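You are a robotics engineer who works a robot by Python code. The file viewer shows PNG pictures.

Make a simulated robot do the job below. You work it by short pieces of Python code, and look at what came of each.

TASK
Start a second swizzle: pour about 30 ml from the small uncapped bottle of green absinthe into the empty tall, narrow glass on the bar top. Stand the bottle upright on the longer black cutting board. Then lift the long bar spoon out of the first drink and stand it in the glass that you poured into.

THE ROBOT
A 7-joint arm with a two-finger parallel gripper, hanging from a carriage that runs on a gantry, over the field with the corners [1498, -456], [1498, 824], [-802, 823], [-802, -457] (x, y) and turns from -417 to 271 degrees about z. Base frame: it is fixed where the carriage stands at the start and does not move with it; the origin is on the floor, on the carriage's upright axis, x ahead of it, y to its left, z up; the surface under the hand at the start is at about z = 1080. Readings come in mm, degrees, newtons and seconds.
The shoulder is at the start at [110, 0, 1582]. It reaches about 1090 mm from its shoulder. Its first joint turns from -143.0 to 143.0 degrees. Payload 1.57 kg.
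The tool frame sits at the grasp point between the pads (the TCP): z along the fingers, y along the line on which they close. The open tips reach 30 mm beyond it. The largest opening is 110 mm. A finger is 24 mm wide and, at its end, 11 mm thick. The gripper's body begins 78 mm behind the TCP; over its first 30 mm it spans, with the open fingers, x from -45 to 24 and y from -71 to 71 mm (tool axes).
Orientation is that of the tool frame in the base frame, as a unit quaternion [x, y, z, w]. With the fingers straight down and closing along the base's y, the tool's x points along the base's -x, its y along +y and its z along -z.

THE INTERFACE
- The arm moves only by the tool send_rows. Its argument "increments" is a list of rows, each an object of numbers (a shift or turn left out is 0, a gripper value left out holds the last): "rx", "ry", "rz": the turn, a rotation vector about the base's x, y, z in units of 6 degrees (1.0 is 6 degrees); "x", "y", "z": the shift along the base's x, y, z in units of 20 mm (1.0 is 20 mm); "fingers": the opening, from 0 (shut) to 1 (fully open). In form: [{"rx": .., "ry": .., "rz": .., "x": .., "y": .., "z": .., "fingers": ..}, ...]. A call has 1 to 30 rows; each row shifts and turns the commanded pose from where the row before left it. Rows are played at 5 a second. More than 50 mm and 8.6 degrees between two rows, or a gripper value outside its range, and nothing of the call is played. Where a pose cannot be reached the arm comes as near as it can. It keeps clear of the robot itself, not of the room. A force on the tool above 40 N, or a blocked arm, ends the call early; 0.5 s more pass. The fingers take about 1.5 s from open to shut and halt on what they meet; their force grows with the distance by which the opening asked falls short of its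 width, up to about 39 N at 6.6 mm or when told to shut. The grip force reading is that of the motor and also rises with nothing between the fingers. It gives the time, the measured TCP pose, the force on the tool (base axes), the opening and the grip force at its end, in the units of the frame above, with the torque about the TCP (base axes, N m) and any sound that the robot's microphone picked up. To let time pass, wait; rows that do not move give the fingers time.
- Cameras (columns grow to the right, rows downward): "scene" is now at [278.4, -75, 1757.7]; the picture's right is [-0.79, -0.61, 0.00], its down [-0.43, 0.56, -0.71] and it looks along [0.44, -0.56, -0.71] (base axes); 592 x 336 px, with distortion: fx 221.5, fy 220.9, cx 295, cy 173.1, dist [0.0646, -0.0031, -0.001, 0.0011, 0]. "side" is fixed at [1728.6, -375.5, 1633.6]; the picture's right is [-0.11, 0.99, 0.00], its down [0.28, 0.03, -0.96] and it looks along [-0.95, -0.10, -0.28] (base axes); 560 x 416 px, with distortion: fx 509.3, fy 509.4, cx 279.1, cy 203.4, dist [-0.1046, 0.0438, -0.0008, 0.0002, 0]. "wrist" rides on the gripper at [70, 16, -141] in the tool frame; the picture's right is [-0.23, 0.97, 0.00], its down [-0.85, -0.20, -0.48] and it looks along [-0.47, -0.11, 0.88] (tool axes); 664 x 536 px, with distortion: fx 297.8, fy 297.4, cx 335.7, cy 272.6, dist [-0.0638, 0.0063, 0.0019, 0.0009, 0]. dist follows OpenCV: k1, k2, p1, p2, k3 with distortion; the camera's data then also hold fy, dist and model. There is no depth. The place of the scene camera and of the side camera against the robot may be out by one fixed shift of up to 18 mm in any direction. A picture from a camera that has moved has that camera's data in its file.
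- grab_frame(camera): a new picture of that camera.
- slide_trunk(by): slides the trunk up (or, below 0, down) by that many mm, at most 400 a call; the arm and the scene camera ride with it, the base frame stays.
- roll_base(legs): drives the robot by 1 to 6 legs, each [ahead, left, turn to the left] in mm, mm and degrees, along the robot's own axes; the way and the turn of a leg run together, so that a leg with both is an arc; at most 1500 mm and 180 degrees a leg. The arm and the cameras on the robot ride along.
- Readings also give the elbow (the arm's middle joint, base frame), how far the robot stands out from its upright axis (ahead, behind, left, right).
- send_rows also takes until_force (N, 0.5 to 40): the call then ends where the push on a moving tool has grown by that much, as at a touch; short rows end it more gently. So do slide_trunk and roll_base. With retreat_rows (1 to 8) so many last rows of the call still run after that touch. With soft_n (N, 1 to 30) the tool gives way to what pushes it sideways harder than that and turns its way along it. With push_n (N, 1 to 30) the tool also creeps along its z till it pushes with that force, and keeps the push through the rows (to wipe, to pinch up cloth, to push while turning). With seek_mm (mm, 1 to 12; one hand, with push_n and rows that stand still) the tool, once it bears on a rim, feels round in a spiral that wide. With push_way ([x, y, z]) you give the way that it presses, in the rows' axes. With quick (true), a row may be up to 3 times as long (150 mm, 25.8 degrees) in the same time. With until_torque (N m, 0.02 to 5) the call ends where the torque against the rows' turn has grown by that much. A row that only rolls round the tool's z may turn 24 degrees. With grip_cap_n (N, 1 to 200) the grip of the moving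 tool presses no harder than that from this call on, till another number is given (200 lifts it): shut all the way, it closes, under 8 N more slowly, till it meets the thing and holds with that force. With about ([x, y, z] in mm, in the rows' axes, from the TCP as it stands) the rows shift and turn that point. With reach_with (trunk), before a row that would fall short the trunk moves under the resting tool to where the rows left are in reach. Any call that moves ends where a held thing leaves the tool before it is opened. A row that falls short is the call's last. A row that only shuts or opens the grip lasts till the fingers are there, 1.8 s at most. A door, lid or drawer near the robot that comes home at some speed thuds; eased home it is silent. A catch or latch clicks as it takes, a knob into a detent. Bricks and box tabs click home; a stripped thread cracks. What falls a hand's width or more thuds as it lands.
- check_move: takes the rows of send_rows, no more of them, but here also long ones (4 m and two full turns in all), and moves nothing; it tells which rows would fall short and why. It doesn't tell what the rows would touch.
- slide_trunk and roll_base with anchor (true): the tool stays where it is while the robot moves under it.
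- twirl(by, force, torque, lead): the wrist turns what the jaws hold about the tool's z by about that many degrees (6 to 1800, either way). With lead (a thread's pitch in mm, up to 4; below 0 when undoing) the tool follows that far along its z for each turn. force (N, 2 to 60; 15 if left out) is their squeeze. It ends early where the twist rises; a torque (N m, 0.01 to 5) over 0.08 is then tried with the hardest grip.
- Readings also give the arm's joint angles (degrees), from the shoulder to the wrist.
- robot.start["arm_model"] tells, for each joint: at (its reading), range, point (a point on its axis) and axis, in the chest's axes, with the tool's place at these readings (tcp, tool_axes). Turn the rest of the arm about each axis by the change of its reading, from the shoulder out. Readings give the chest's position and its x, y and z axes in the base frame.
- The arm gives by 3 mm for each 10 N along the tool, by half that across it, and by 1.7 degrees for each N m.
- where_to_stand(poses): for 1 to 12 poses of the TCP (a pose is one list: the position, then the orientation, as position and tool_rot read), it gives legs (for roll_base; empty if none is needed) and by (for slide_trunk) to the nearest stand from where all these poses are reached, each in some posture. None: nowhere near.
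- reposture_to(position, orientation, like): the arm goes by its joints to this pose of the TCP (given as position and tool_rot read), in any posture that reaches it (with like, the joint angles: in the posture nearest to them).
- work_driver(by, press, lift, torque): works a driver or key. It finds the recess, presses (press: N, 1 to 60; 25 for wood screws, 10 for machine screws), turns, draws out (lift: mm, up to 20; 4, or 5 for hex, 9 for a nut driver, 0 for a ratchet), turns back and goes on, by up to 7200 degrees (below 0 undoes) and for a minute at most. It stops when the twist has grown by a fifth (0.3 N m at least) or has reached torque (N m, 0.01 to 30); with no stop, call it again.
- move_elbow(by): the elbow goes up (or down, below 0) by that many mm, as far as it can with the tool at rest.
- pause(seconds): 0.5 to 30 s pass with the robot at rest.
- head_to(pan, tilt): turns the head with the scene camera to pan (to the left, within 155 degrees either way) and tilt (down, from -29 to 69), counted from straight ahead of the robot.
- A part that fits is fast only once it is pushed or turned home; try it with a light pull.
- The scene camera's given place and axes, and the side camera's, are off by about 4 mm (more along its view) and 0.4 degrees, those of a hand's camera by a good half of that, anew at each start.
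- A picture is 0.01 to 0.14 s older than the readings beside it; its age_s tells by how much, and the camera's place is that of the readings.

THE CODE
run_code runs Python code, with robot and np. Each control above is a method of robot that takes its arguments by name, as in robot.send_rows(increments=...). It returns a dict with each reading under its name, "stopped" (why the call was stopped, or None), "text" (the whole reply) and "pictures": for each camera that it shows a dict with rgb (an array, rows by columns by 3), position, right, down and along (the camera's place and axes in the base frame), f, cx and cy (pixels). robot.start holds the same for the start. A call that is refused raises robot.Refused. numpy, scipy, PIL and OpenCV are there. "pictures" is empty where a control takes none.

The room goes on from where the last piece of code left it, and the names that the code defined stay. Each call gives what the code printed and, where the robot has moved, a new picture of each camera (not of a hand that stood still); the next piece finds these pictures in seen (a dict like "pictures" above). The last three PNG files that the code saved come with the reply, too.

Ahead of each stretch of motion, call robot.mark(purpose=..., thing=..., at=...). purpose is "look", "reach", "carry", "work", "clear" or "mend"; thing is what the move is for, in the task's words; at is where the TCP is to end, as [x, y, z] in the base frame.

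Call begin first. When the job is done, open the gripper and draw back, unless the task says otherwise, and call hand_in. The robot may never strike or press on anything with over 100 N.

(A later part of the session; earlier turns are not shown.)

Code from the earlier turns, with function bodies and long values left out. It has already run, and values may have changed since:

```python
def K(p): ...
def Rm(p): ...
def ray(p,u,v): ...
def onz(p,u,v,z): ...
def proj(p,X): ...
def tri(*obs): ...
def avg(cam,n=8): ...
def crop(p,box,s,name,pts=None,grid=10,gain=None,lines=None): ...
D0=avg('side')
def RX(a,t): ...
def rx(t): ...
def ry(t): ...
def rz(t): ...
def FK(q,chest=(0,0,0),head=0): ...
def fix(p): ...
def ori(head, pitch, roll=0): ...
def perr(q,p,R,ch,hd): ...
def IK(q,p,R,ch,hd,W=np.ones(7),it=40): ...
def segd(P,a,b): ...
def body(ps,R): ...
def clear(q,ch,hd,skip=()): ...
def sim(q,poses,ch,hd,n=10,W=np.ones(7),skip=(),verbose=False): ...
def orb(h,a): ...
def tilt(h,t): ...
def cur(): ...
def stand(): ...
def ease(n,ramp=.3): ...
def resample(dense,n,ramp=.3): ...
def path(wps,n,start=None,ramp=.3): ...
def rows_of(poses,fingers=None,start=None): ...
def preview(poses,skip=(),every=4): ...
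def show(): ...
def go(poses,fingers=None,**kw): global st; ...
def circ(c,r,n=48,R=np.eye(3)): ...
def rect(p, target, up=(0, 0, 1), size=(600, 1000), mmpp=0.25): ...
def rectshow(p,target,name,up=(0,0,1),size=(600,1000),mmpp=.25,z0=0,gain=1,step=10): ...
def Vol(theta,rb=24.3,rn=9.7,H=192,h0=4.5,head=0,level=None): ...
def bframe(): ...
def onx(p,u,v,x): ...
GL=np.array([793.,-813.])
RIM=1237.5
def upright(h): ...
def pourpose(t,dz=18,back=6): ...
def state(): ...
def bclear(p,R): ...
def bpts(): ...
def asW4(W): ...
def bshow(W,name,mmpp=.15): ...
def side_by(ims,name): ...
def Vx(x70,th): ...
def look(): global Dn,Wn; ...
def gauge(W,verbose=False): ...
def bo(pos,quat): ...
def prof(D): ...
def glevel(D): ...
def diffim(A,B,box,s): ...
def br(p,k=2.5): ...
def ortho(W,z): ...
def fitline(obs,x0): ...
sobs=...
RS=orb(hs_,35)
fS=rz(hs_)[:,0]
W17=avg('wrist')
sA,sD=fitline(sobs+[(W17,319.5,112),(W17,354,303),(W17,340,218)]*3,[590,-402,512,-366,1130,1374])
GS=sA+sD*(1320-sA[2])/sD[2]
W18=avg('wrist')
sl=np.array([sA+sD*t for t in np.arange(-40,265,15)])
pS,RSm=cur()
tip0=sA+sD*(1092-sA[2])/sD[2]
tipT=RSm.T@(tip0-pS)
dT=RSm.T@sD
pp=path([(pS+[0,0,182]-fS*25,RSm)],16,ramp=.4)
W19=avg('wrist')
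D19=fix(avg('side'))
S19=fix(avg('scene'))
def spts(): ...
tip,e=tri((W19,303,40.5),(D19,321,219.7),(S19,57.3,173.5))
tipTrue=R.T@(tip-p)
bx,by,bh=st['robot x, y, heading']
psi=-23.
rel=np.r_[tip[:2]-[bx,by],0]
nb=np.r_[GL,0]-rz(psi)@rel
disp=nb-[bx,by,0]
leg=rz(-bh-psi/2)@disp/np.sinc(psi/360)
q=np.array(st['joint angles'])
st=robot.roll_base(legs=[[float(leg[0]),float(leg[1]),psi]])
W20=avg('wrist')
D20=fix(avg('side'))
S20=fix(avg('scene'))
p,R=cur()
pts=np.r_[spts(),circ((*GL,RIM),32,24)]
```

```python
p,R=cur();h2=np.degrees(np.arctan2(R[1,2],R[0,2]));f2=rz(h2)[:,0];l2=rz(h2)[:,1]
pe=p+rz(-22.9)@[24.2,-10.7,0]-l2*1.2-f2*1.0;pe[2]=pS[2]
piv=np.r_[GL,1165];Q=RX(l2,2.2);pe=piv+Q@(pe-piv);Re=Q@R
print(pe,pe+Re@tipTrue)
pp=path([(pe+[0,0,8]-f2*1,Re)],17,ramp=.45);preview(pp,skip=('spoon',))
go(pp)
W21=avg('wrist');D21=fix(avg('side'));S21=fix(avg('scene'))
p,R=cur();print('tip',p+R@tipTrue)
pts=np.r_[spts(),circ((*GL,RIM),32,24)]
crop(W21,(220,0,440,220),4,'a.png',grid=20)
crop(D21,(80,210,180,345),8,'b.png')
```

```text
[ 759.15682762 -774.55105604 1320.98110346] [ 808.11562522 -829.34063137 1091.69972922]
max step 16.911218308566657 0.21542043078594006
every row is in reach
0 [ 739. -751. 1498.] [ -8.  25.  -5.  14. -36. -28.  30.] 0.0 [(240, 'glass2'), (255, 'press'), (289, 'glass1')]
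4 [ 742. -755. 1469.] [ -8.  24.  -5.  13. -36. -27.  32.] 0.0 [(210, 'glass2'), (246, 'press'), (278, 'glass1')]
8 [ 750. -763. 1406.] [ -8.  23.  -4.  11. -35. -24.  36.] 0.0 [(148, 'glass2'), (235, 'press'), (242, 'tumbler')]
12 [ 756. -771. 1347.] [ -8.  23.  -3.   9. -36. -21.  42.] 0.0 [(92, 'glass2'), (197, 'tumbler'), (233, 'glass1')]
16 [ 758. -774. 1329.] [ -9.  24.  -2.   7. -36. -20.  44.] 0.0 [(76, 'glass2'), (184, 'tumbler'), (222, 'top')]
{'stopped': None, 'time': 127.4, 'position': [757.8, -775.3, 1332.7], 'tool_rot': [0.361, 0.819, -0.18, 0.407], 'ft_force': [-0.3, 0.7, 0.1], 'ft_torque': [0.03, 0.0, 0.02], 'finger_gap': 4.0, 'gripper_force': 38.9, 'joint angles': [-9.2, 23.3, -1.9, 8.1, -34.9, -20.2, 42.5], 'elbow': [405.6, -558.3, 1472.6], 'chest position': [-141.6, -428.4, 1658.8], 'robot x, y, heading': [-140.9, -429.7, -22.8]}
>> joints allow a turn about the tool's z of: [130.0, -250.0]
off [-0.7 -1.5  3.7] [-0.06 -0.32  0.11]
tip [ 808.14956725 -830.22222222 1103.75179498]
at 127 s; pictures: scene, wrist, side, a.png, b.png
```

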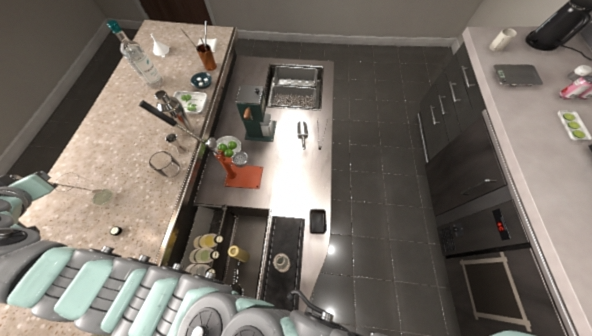

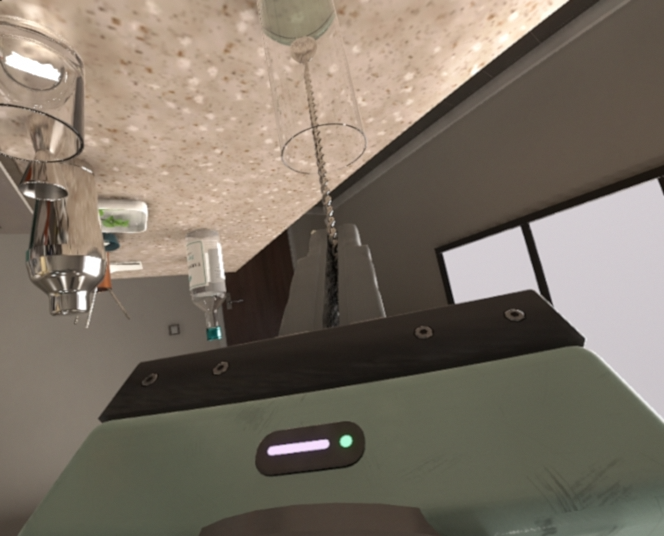

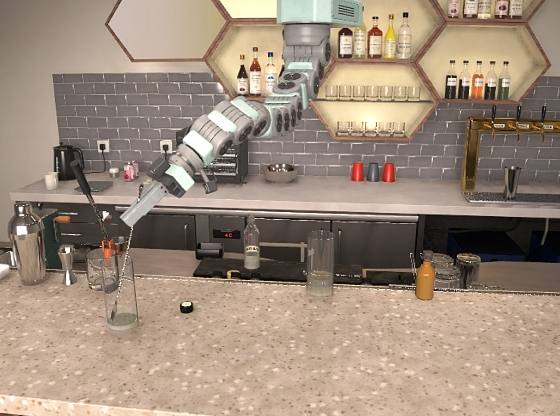

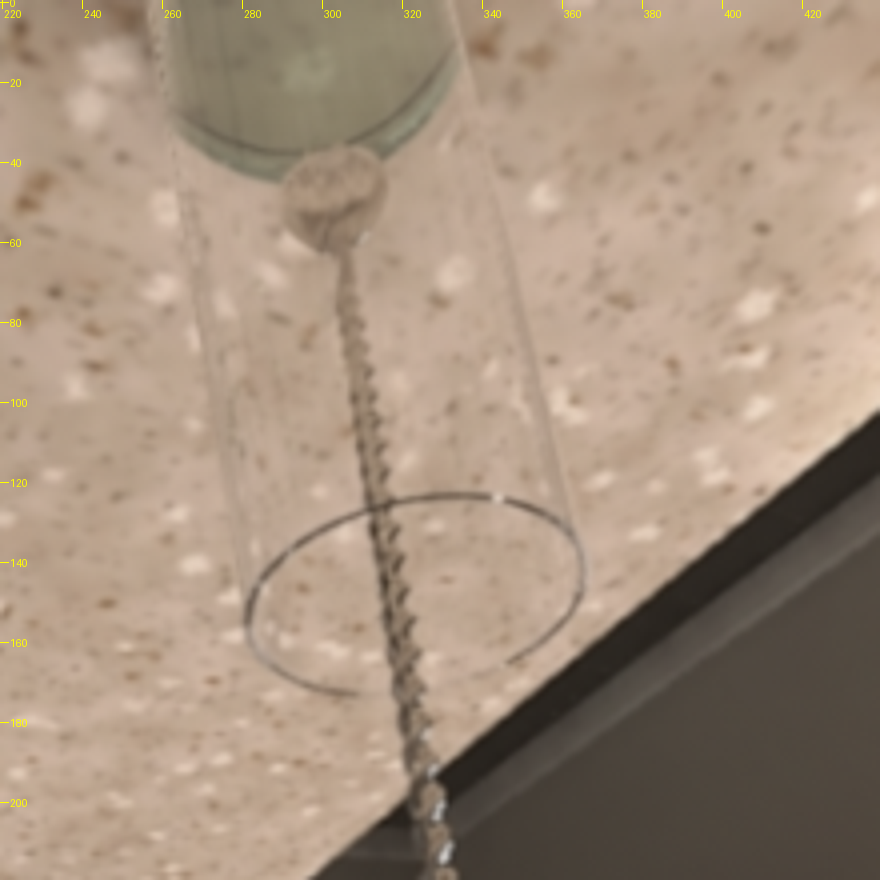

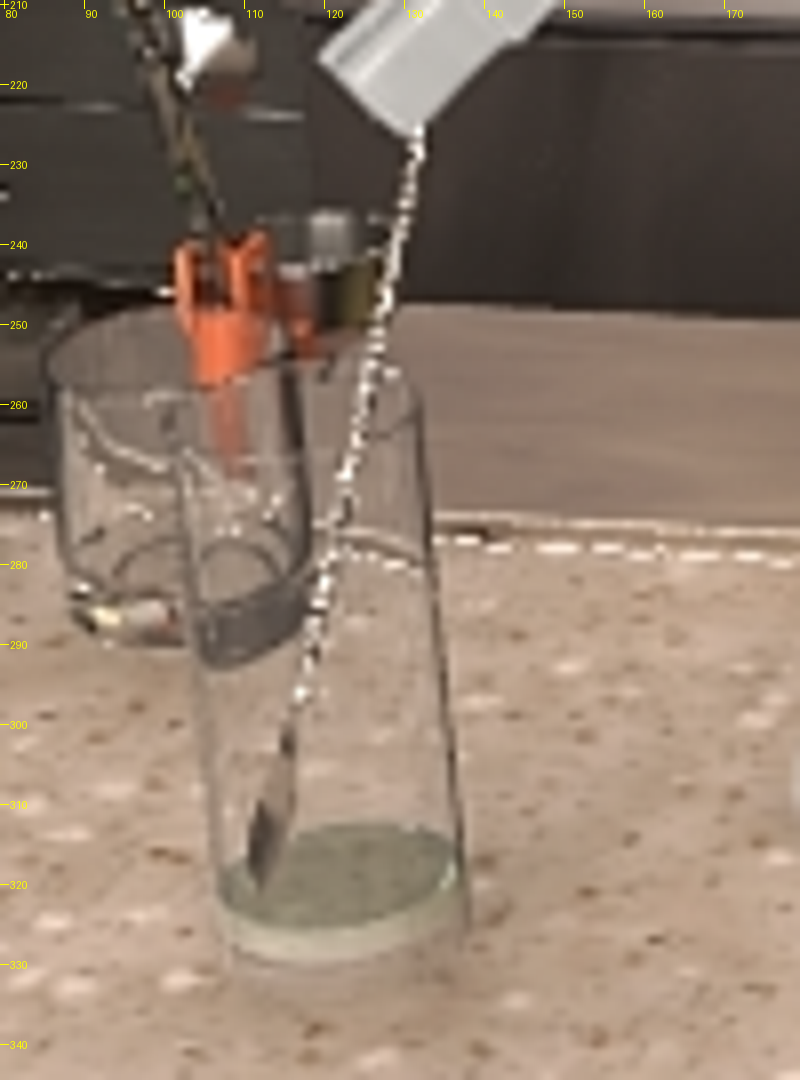

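```python
st=robot.send_rows(increments=[{'z':-0.14}]*3+[{'z':-0.06}]*6+[{},{}],until_force=2.5);show()
p,R=cur();print('tip',p+R@tipTrue)
W22=avg('wrist');D22=fix(avg('side'))
crop(W22,(220,0,440,220),4,'a.png',grid=20)
crop(D22,(80,210,180,345),8,'b.png')
```

```text
{'stopped': "stopped in row 9: the force on the tool changed by as much as was asked; the commanded pose now lies on the row's line, as far along as the tool got", 'time': 129.7, 'position': [758.0, -775.2, 1320.8], 'tool_rot': [0.361, 0.819, -0.18, 0.407], 'ft_force': [0.4, -0.3, 0.1], 'ft_torque': [0.02, 0.01, 0.01], 'finger_gap': 4.0, 'gripper_force': 39.2, 'joint angles': [-9.7, 23.3, -1.5, 7.6, -35.2, -19.6, 43.8], 'elbow': [399.4, -562.0, 1473.8], 'chest position': [-141.6, -428.3, 1658.7], 'robot x, y, heading': [-140.9, -429.7, -22.8]}
>> joints allow a turn about the tool's z of: [130.0, -250.0]
>> stopped in row 9: the force on the tool changed by as much as was asked; the commanded pose now lies on the row's line, as far along as the tool got
tip [ 808.34956725 -830.12222222 1091.85179498]
at 130 s; pictures: scene, wrist, side, a.png, b.png
```

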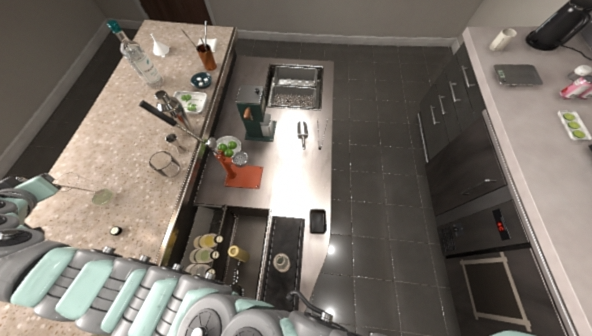

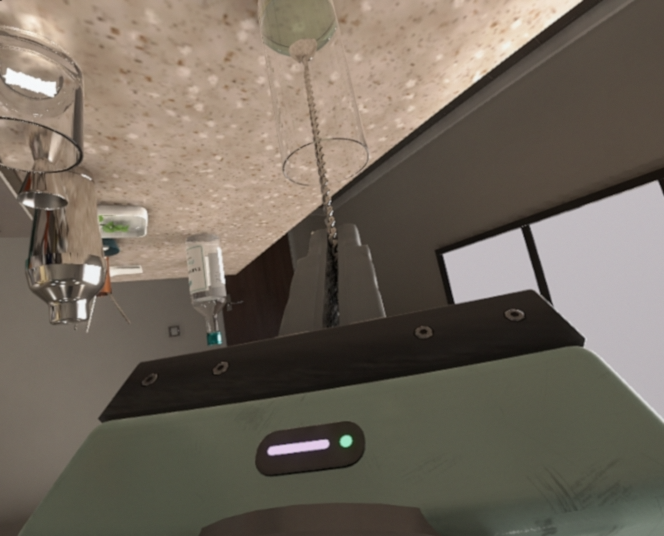

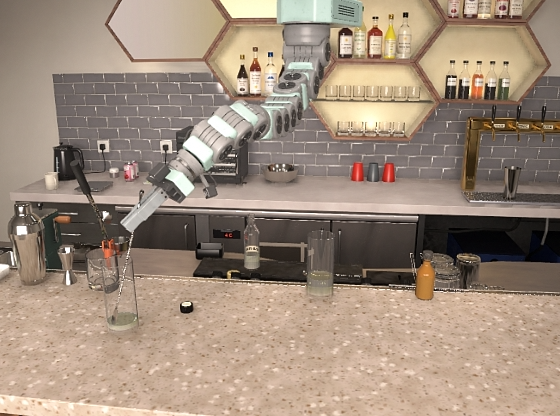

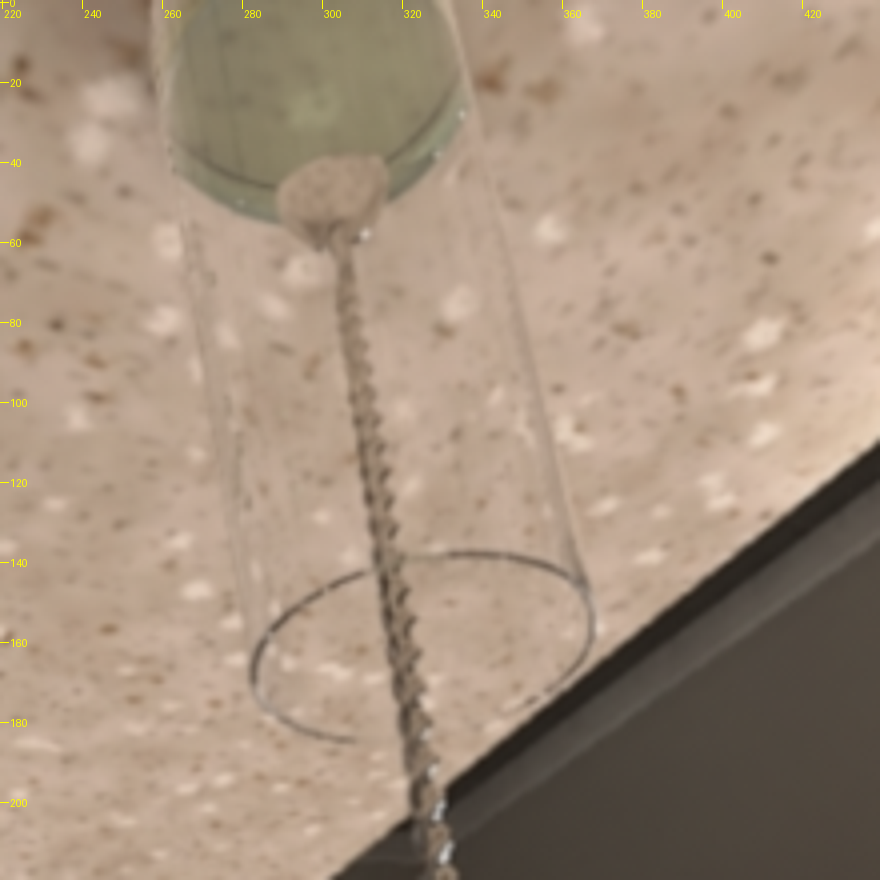

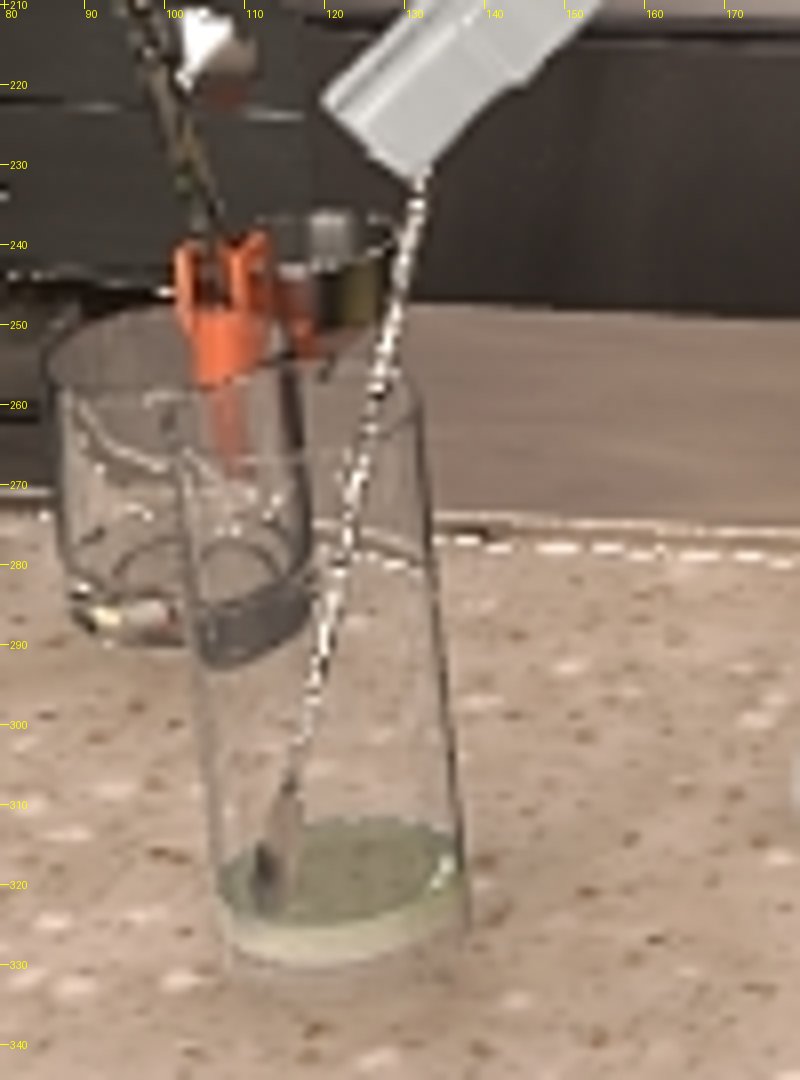

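```python
p,R=cur();out=p-f2*150+[0,0,35]
robot.mark(purpose="clear",thing="long bar spoon standing in the glass",at=out.round(1).tolist())
pp=path([(out,R)],11,ramp=.4);preview(pp,skip=('spoon',))
st=robot.send_rows(increments=[{'fingers':0.55},{},{}]+rows_of(pp,fingers=1.0));show()
W23=avg('wrist');D23=fix(avg('side',16));S23=fix(avg('scene'))
crop(D23,(60,150,460,360),3.5,'a.png',grid=0)
diffim(D23,D0,(0,150,560,416),3).save('b.png')
crop(S23,(0,120,350,320),4,'c.png',grid=0)
print(proj(D23,[(*GL,1100)]))
```

```text
max step 21.70492579300837 0.0
every row is in reach
0 [ 757. -774. 1321.] [-10.  23.  -1.   8. -35. -20.  44.] 0.0 [(70, 'glass2'), (178, 'tumbler'), (215, 'top')]
4 [ 715. -727. 1336.] [-12.  19.  -3.  16. -36. -25.  36.] 0.0 [(113, 'glass2'), (183, 'glass1'), (198, 'tumbler')]
8 [ 664. -671. 1354.] [-18.  15.  -4.  22. -41. -30.  30.] 0.0 [(150, 'glass1'), (180, 'glass2'), (237, 'bottle')]
10 [ 657. -664. 1356.] [-18.  15.  -4.  22. -42. -30.  30.] 0.0 [(147, 'glass1'), (189, 'glass2'), (236, 'bottle')]
{'stopped': None, 'time': 133.9, 'position': [656.9, -664.2, 1357.4], 'tool_rot': [0.361, 0.821, -0.178, 0.405], 'ft_force': [0.9, -0.5, -0.2], 'ft_torque': [-0.02, 0.01, 0.03], 'finger_gap': 109.7, 'gripper_force': 0.1, 'joint angles': [-18.9, 15.0, -4.2, 22.5, -41.7, -30.4, 29.2], 'elbow': [330.1, -461.6, 1403.1], 'chest position': [-140.2, -427.7, 1658.9], 'robot x, y, heading': [-142.9, -427.8, -23.2]}
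>> joints allow a turn about the tool's z of: [140.0, -220.0]
[[122.57805426 320.19807445]]
at 134 s; pictures: scene, wrist, side, a.png, b.png, c.png
```

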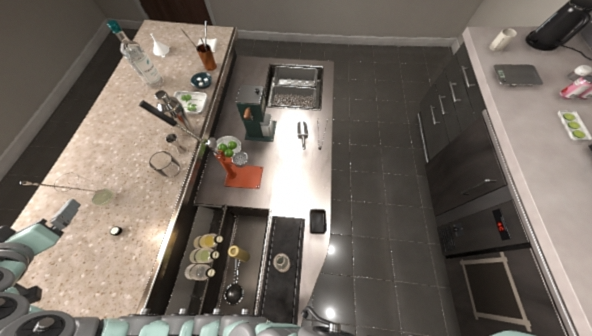

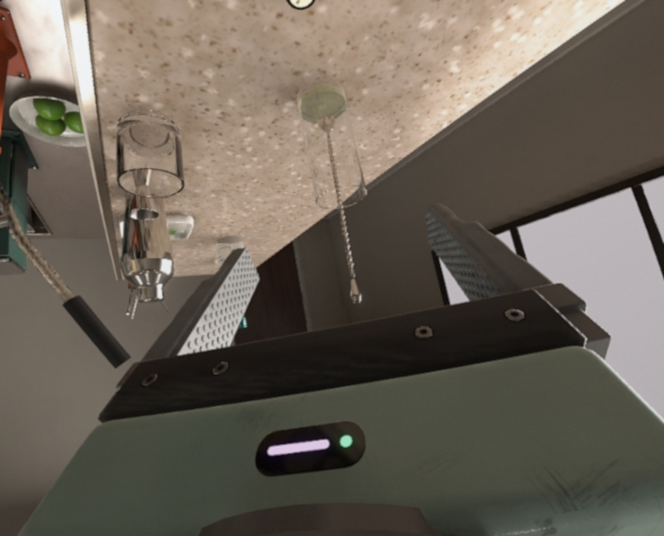

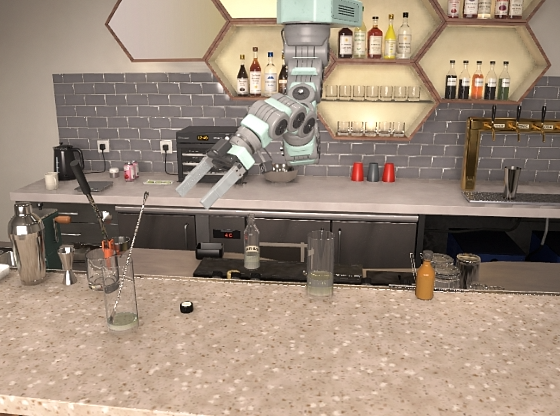

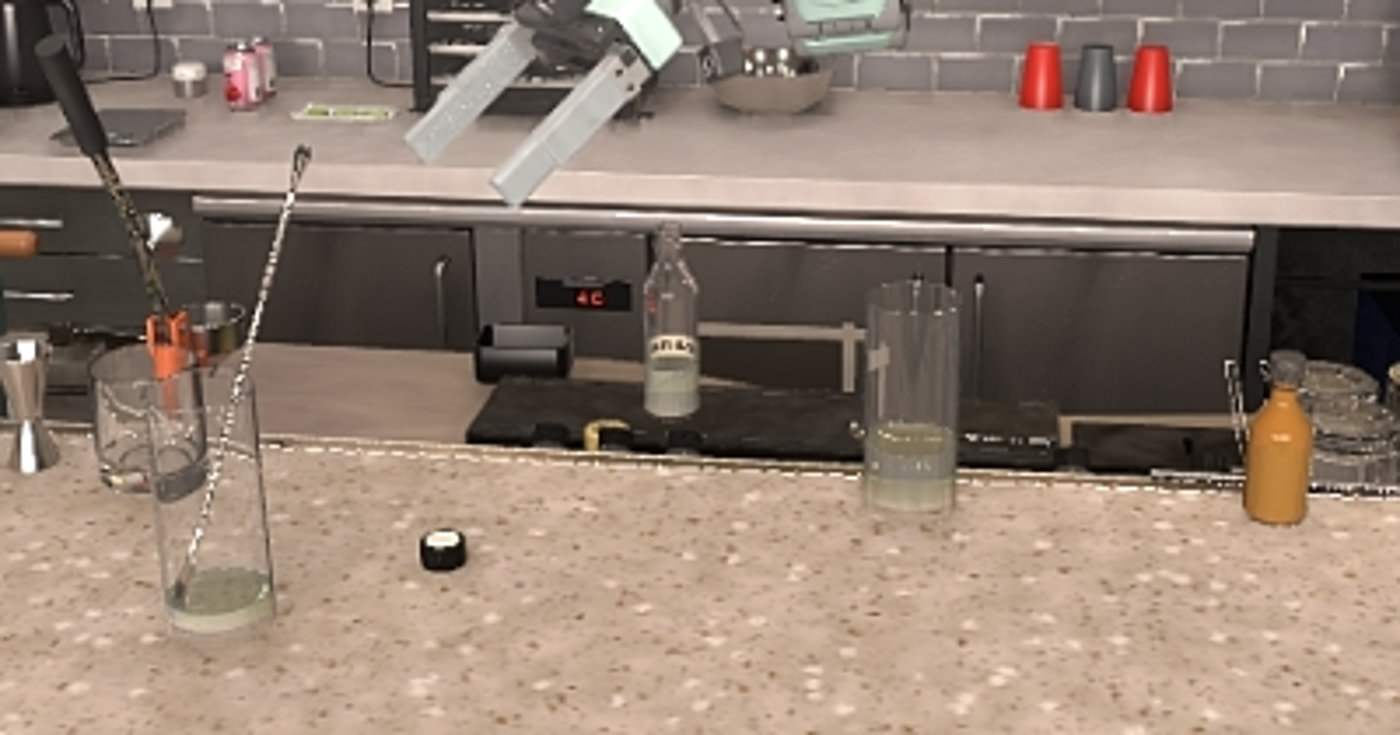

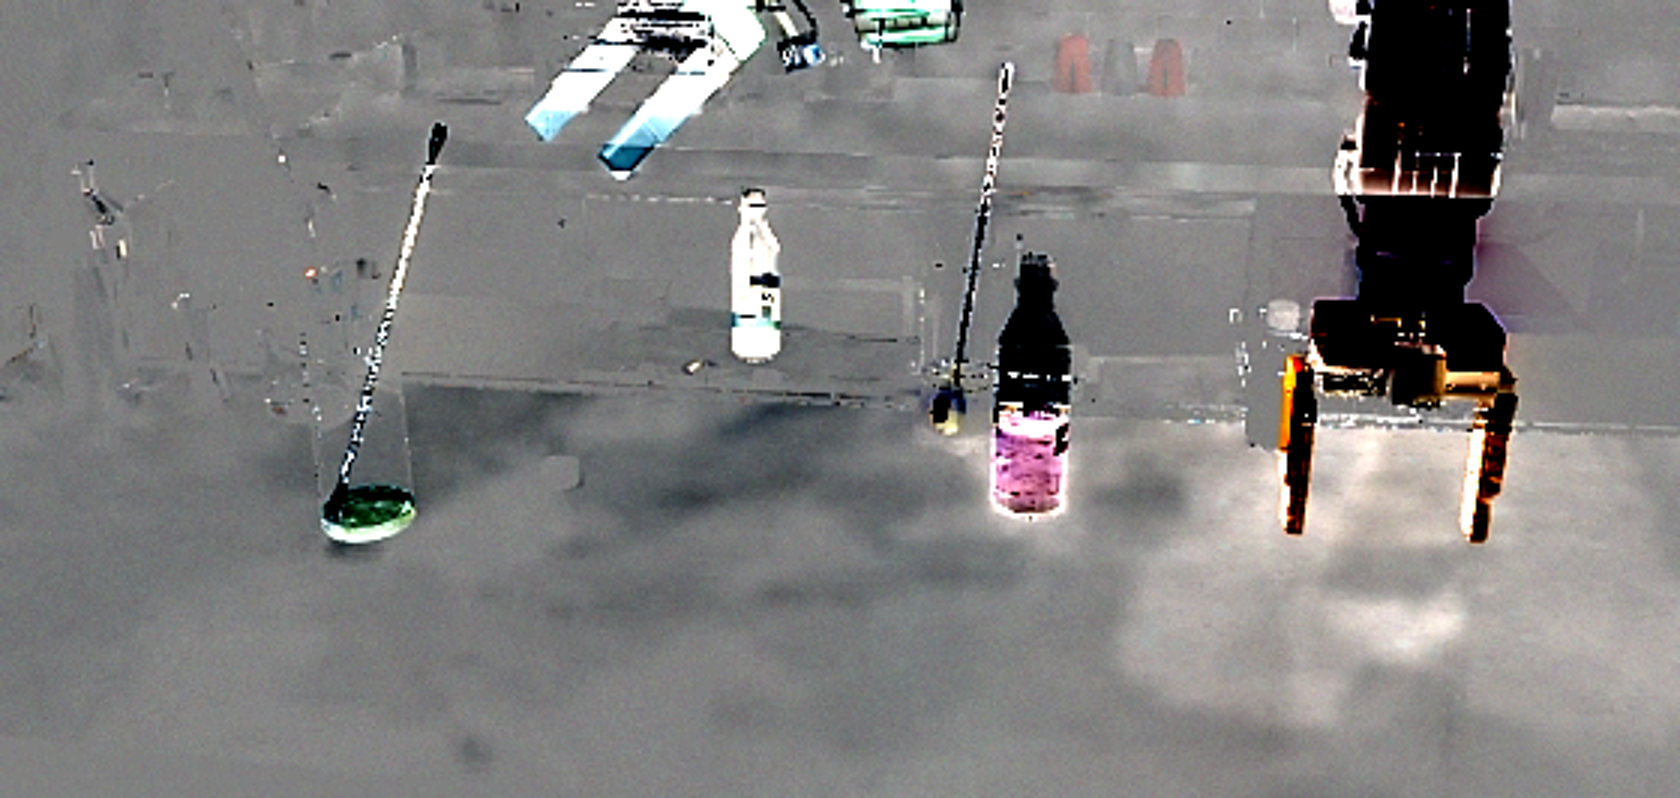

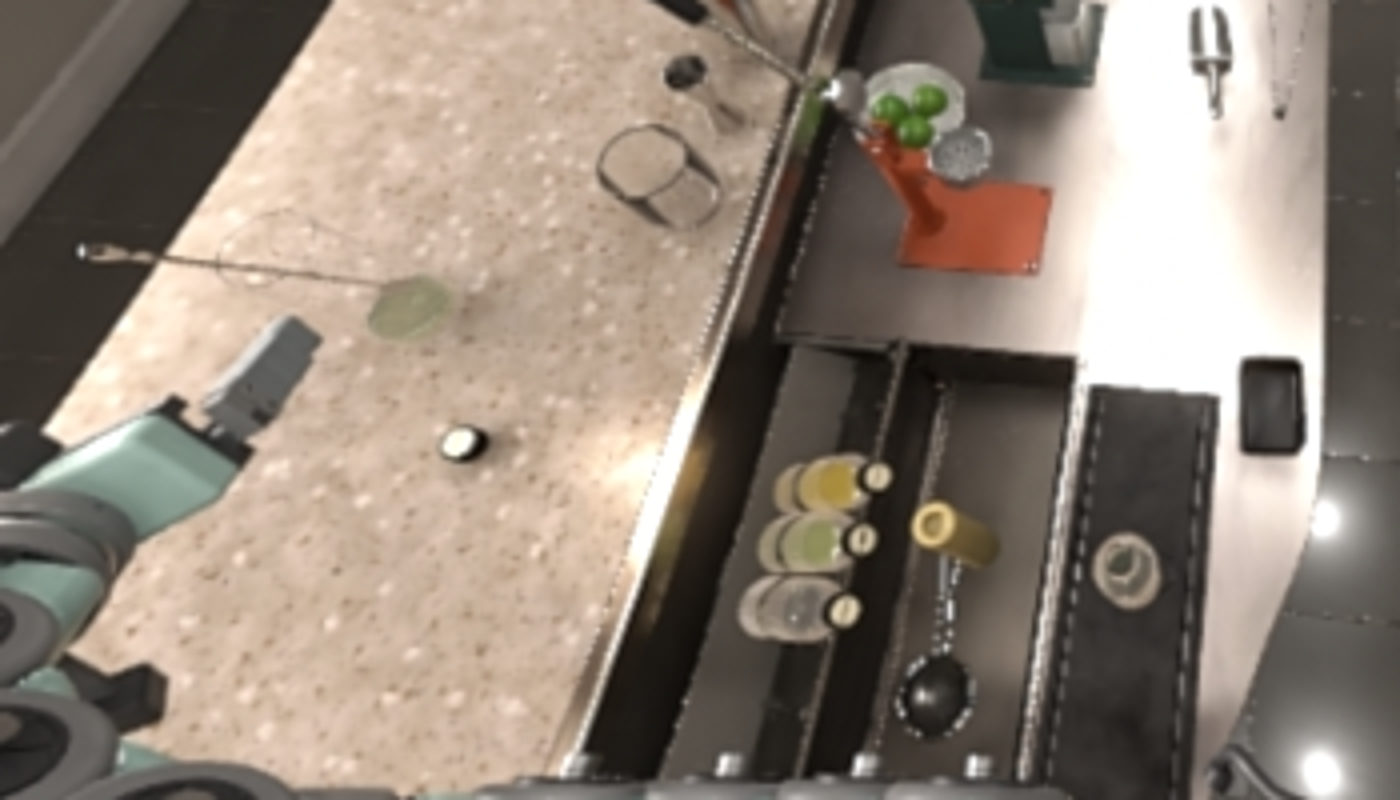

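Request:
hand_in()

```text
Handed in.
```

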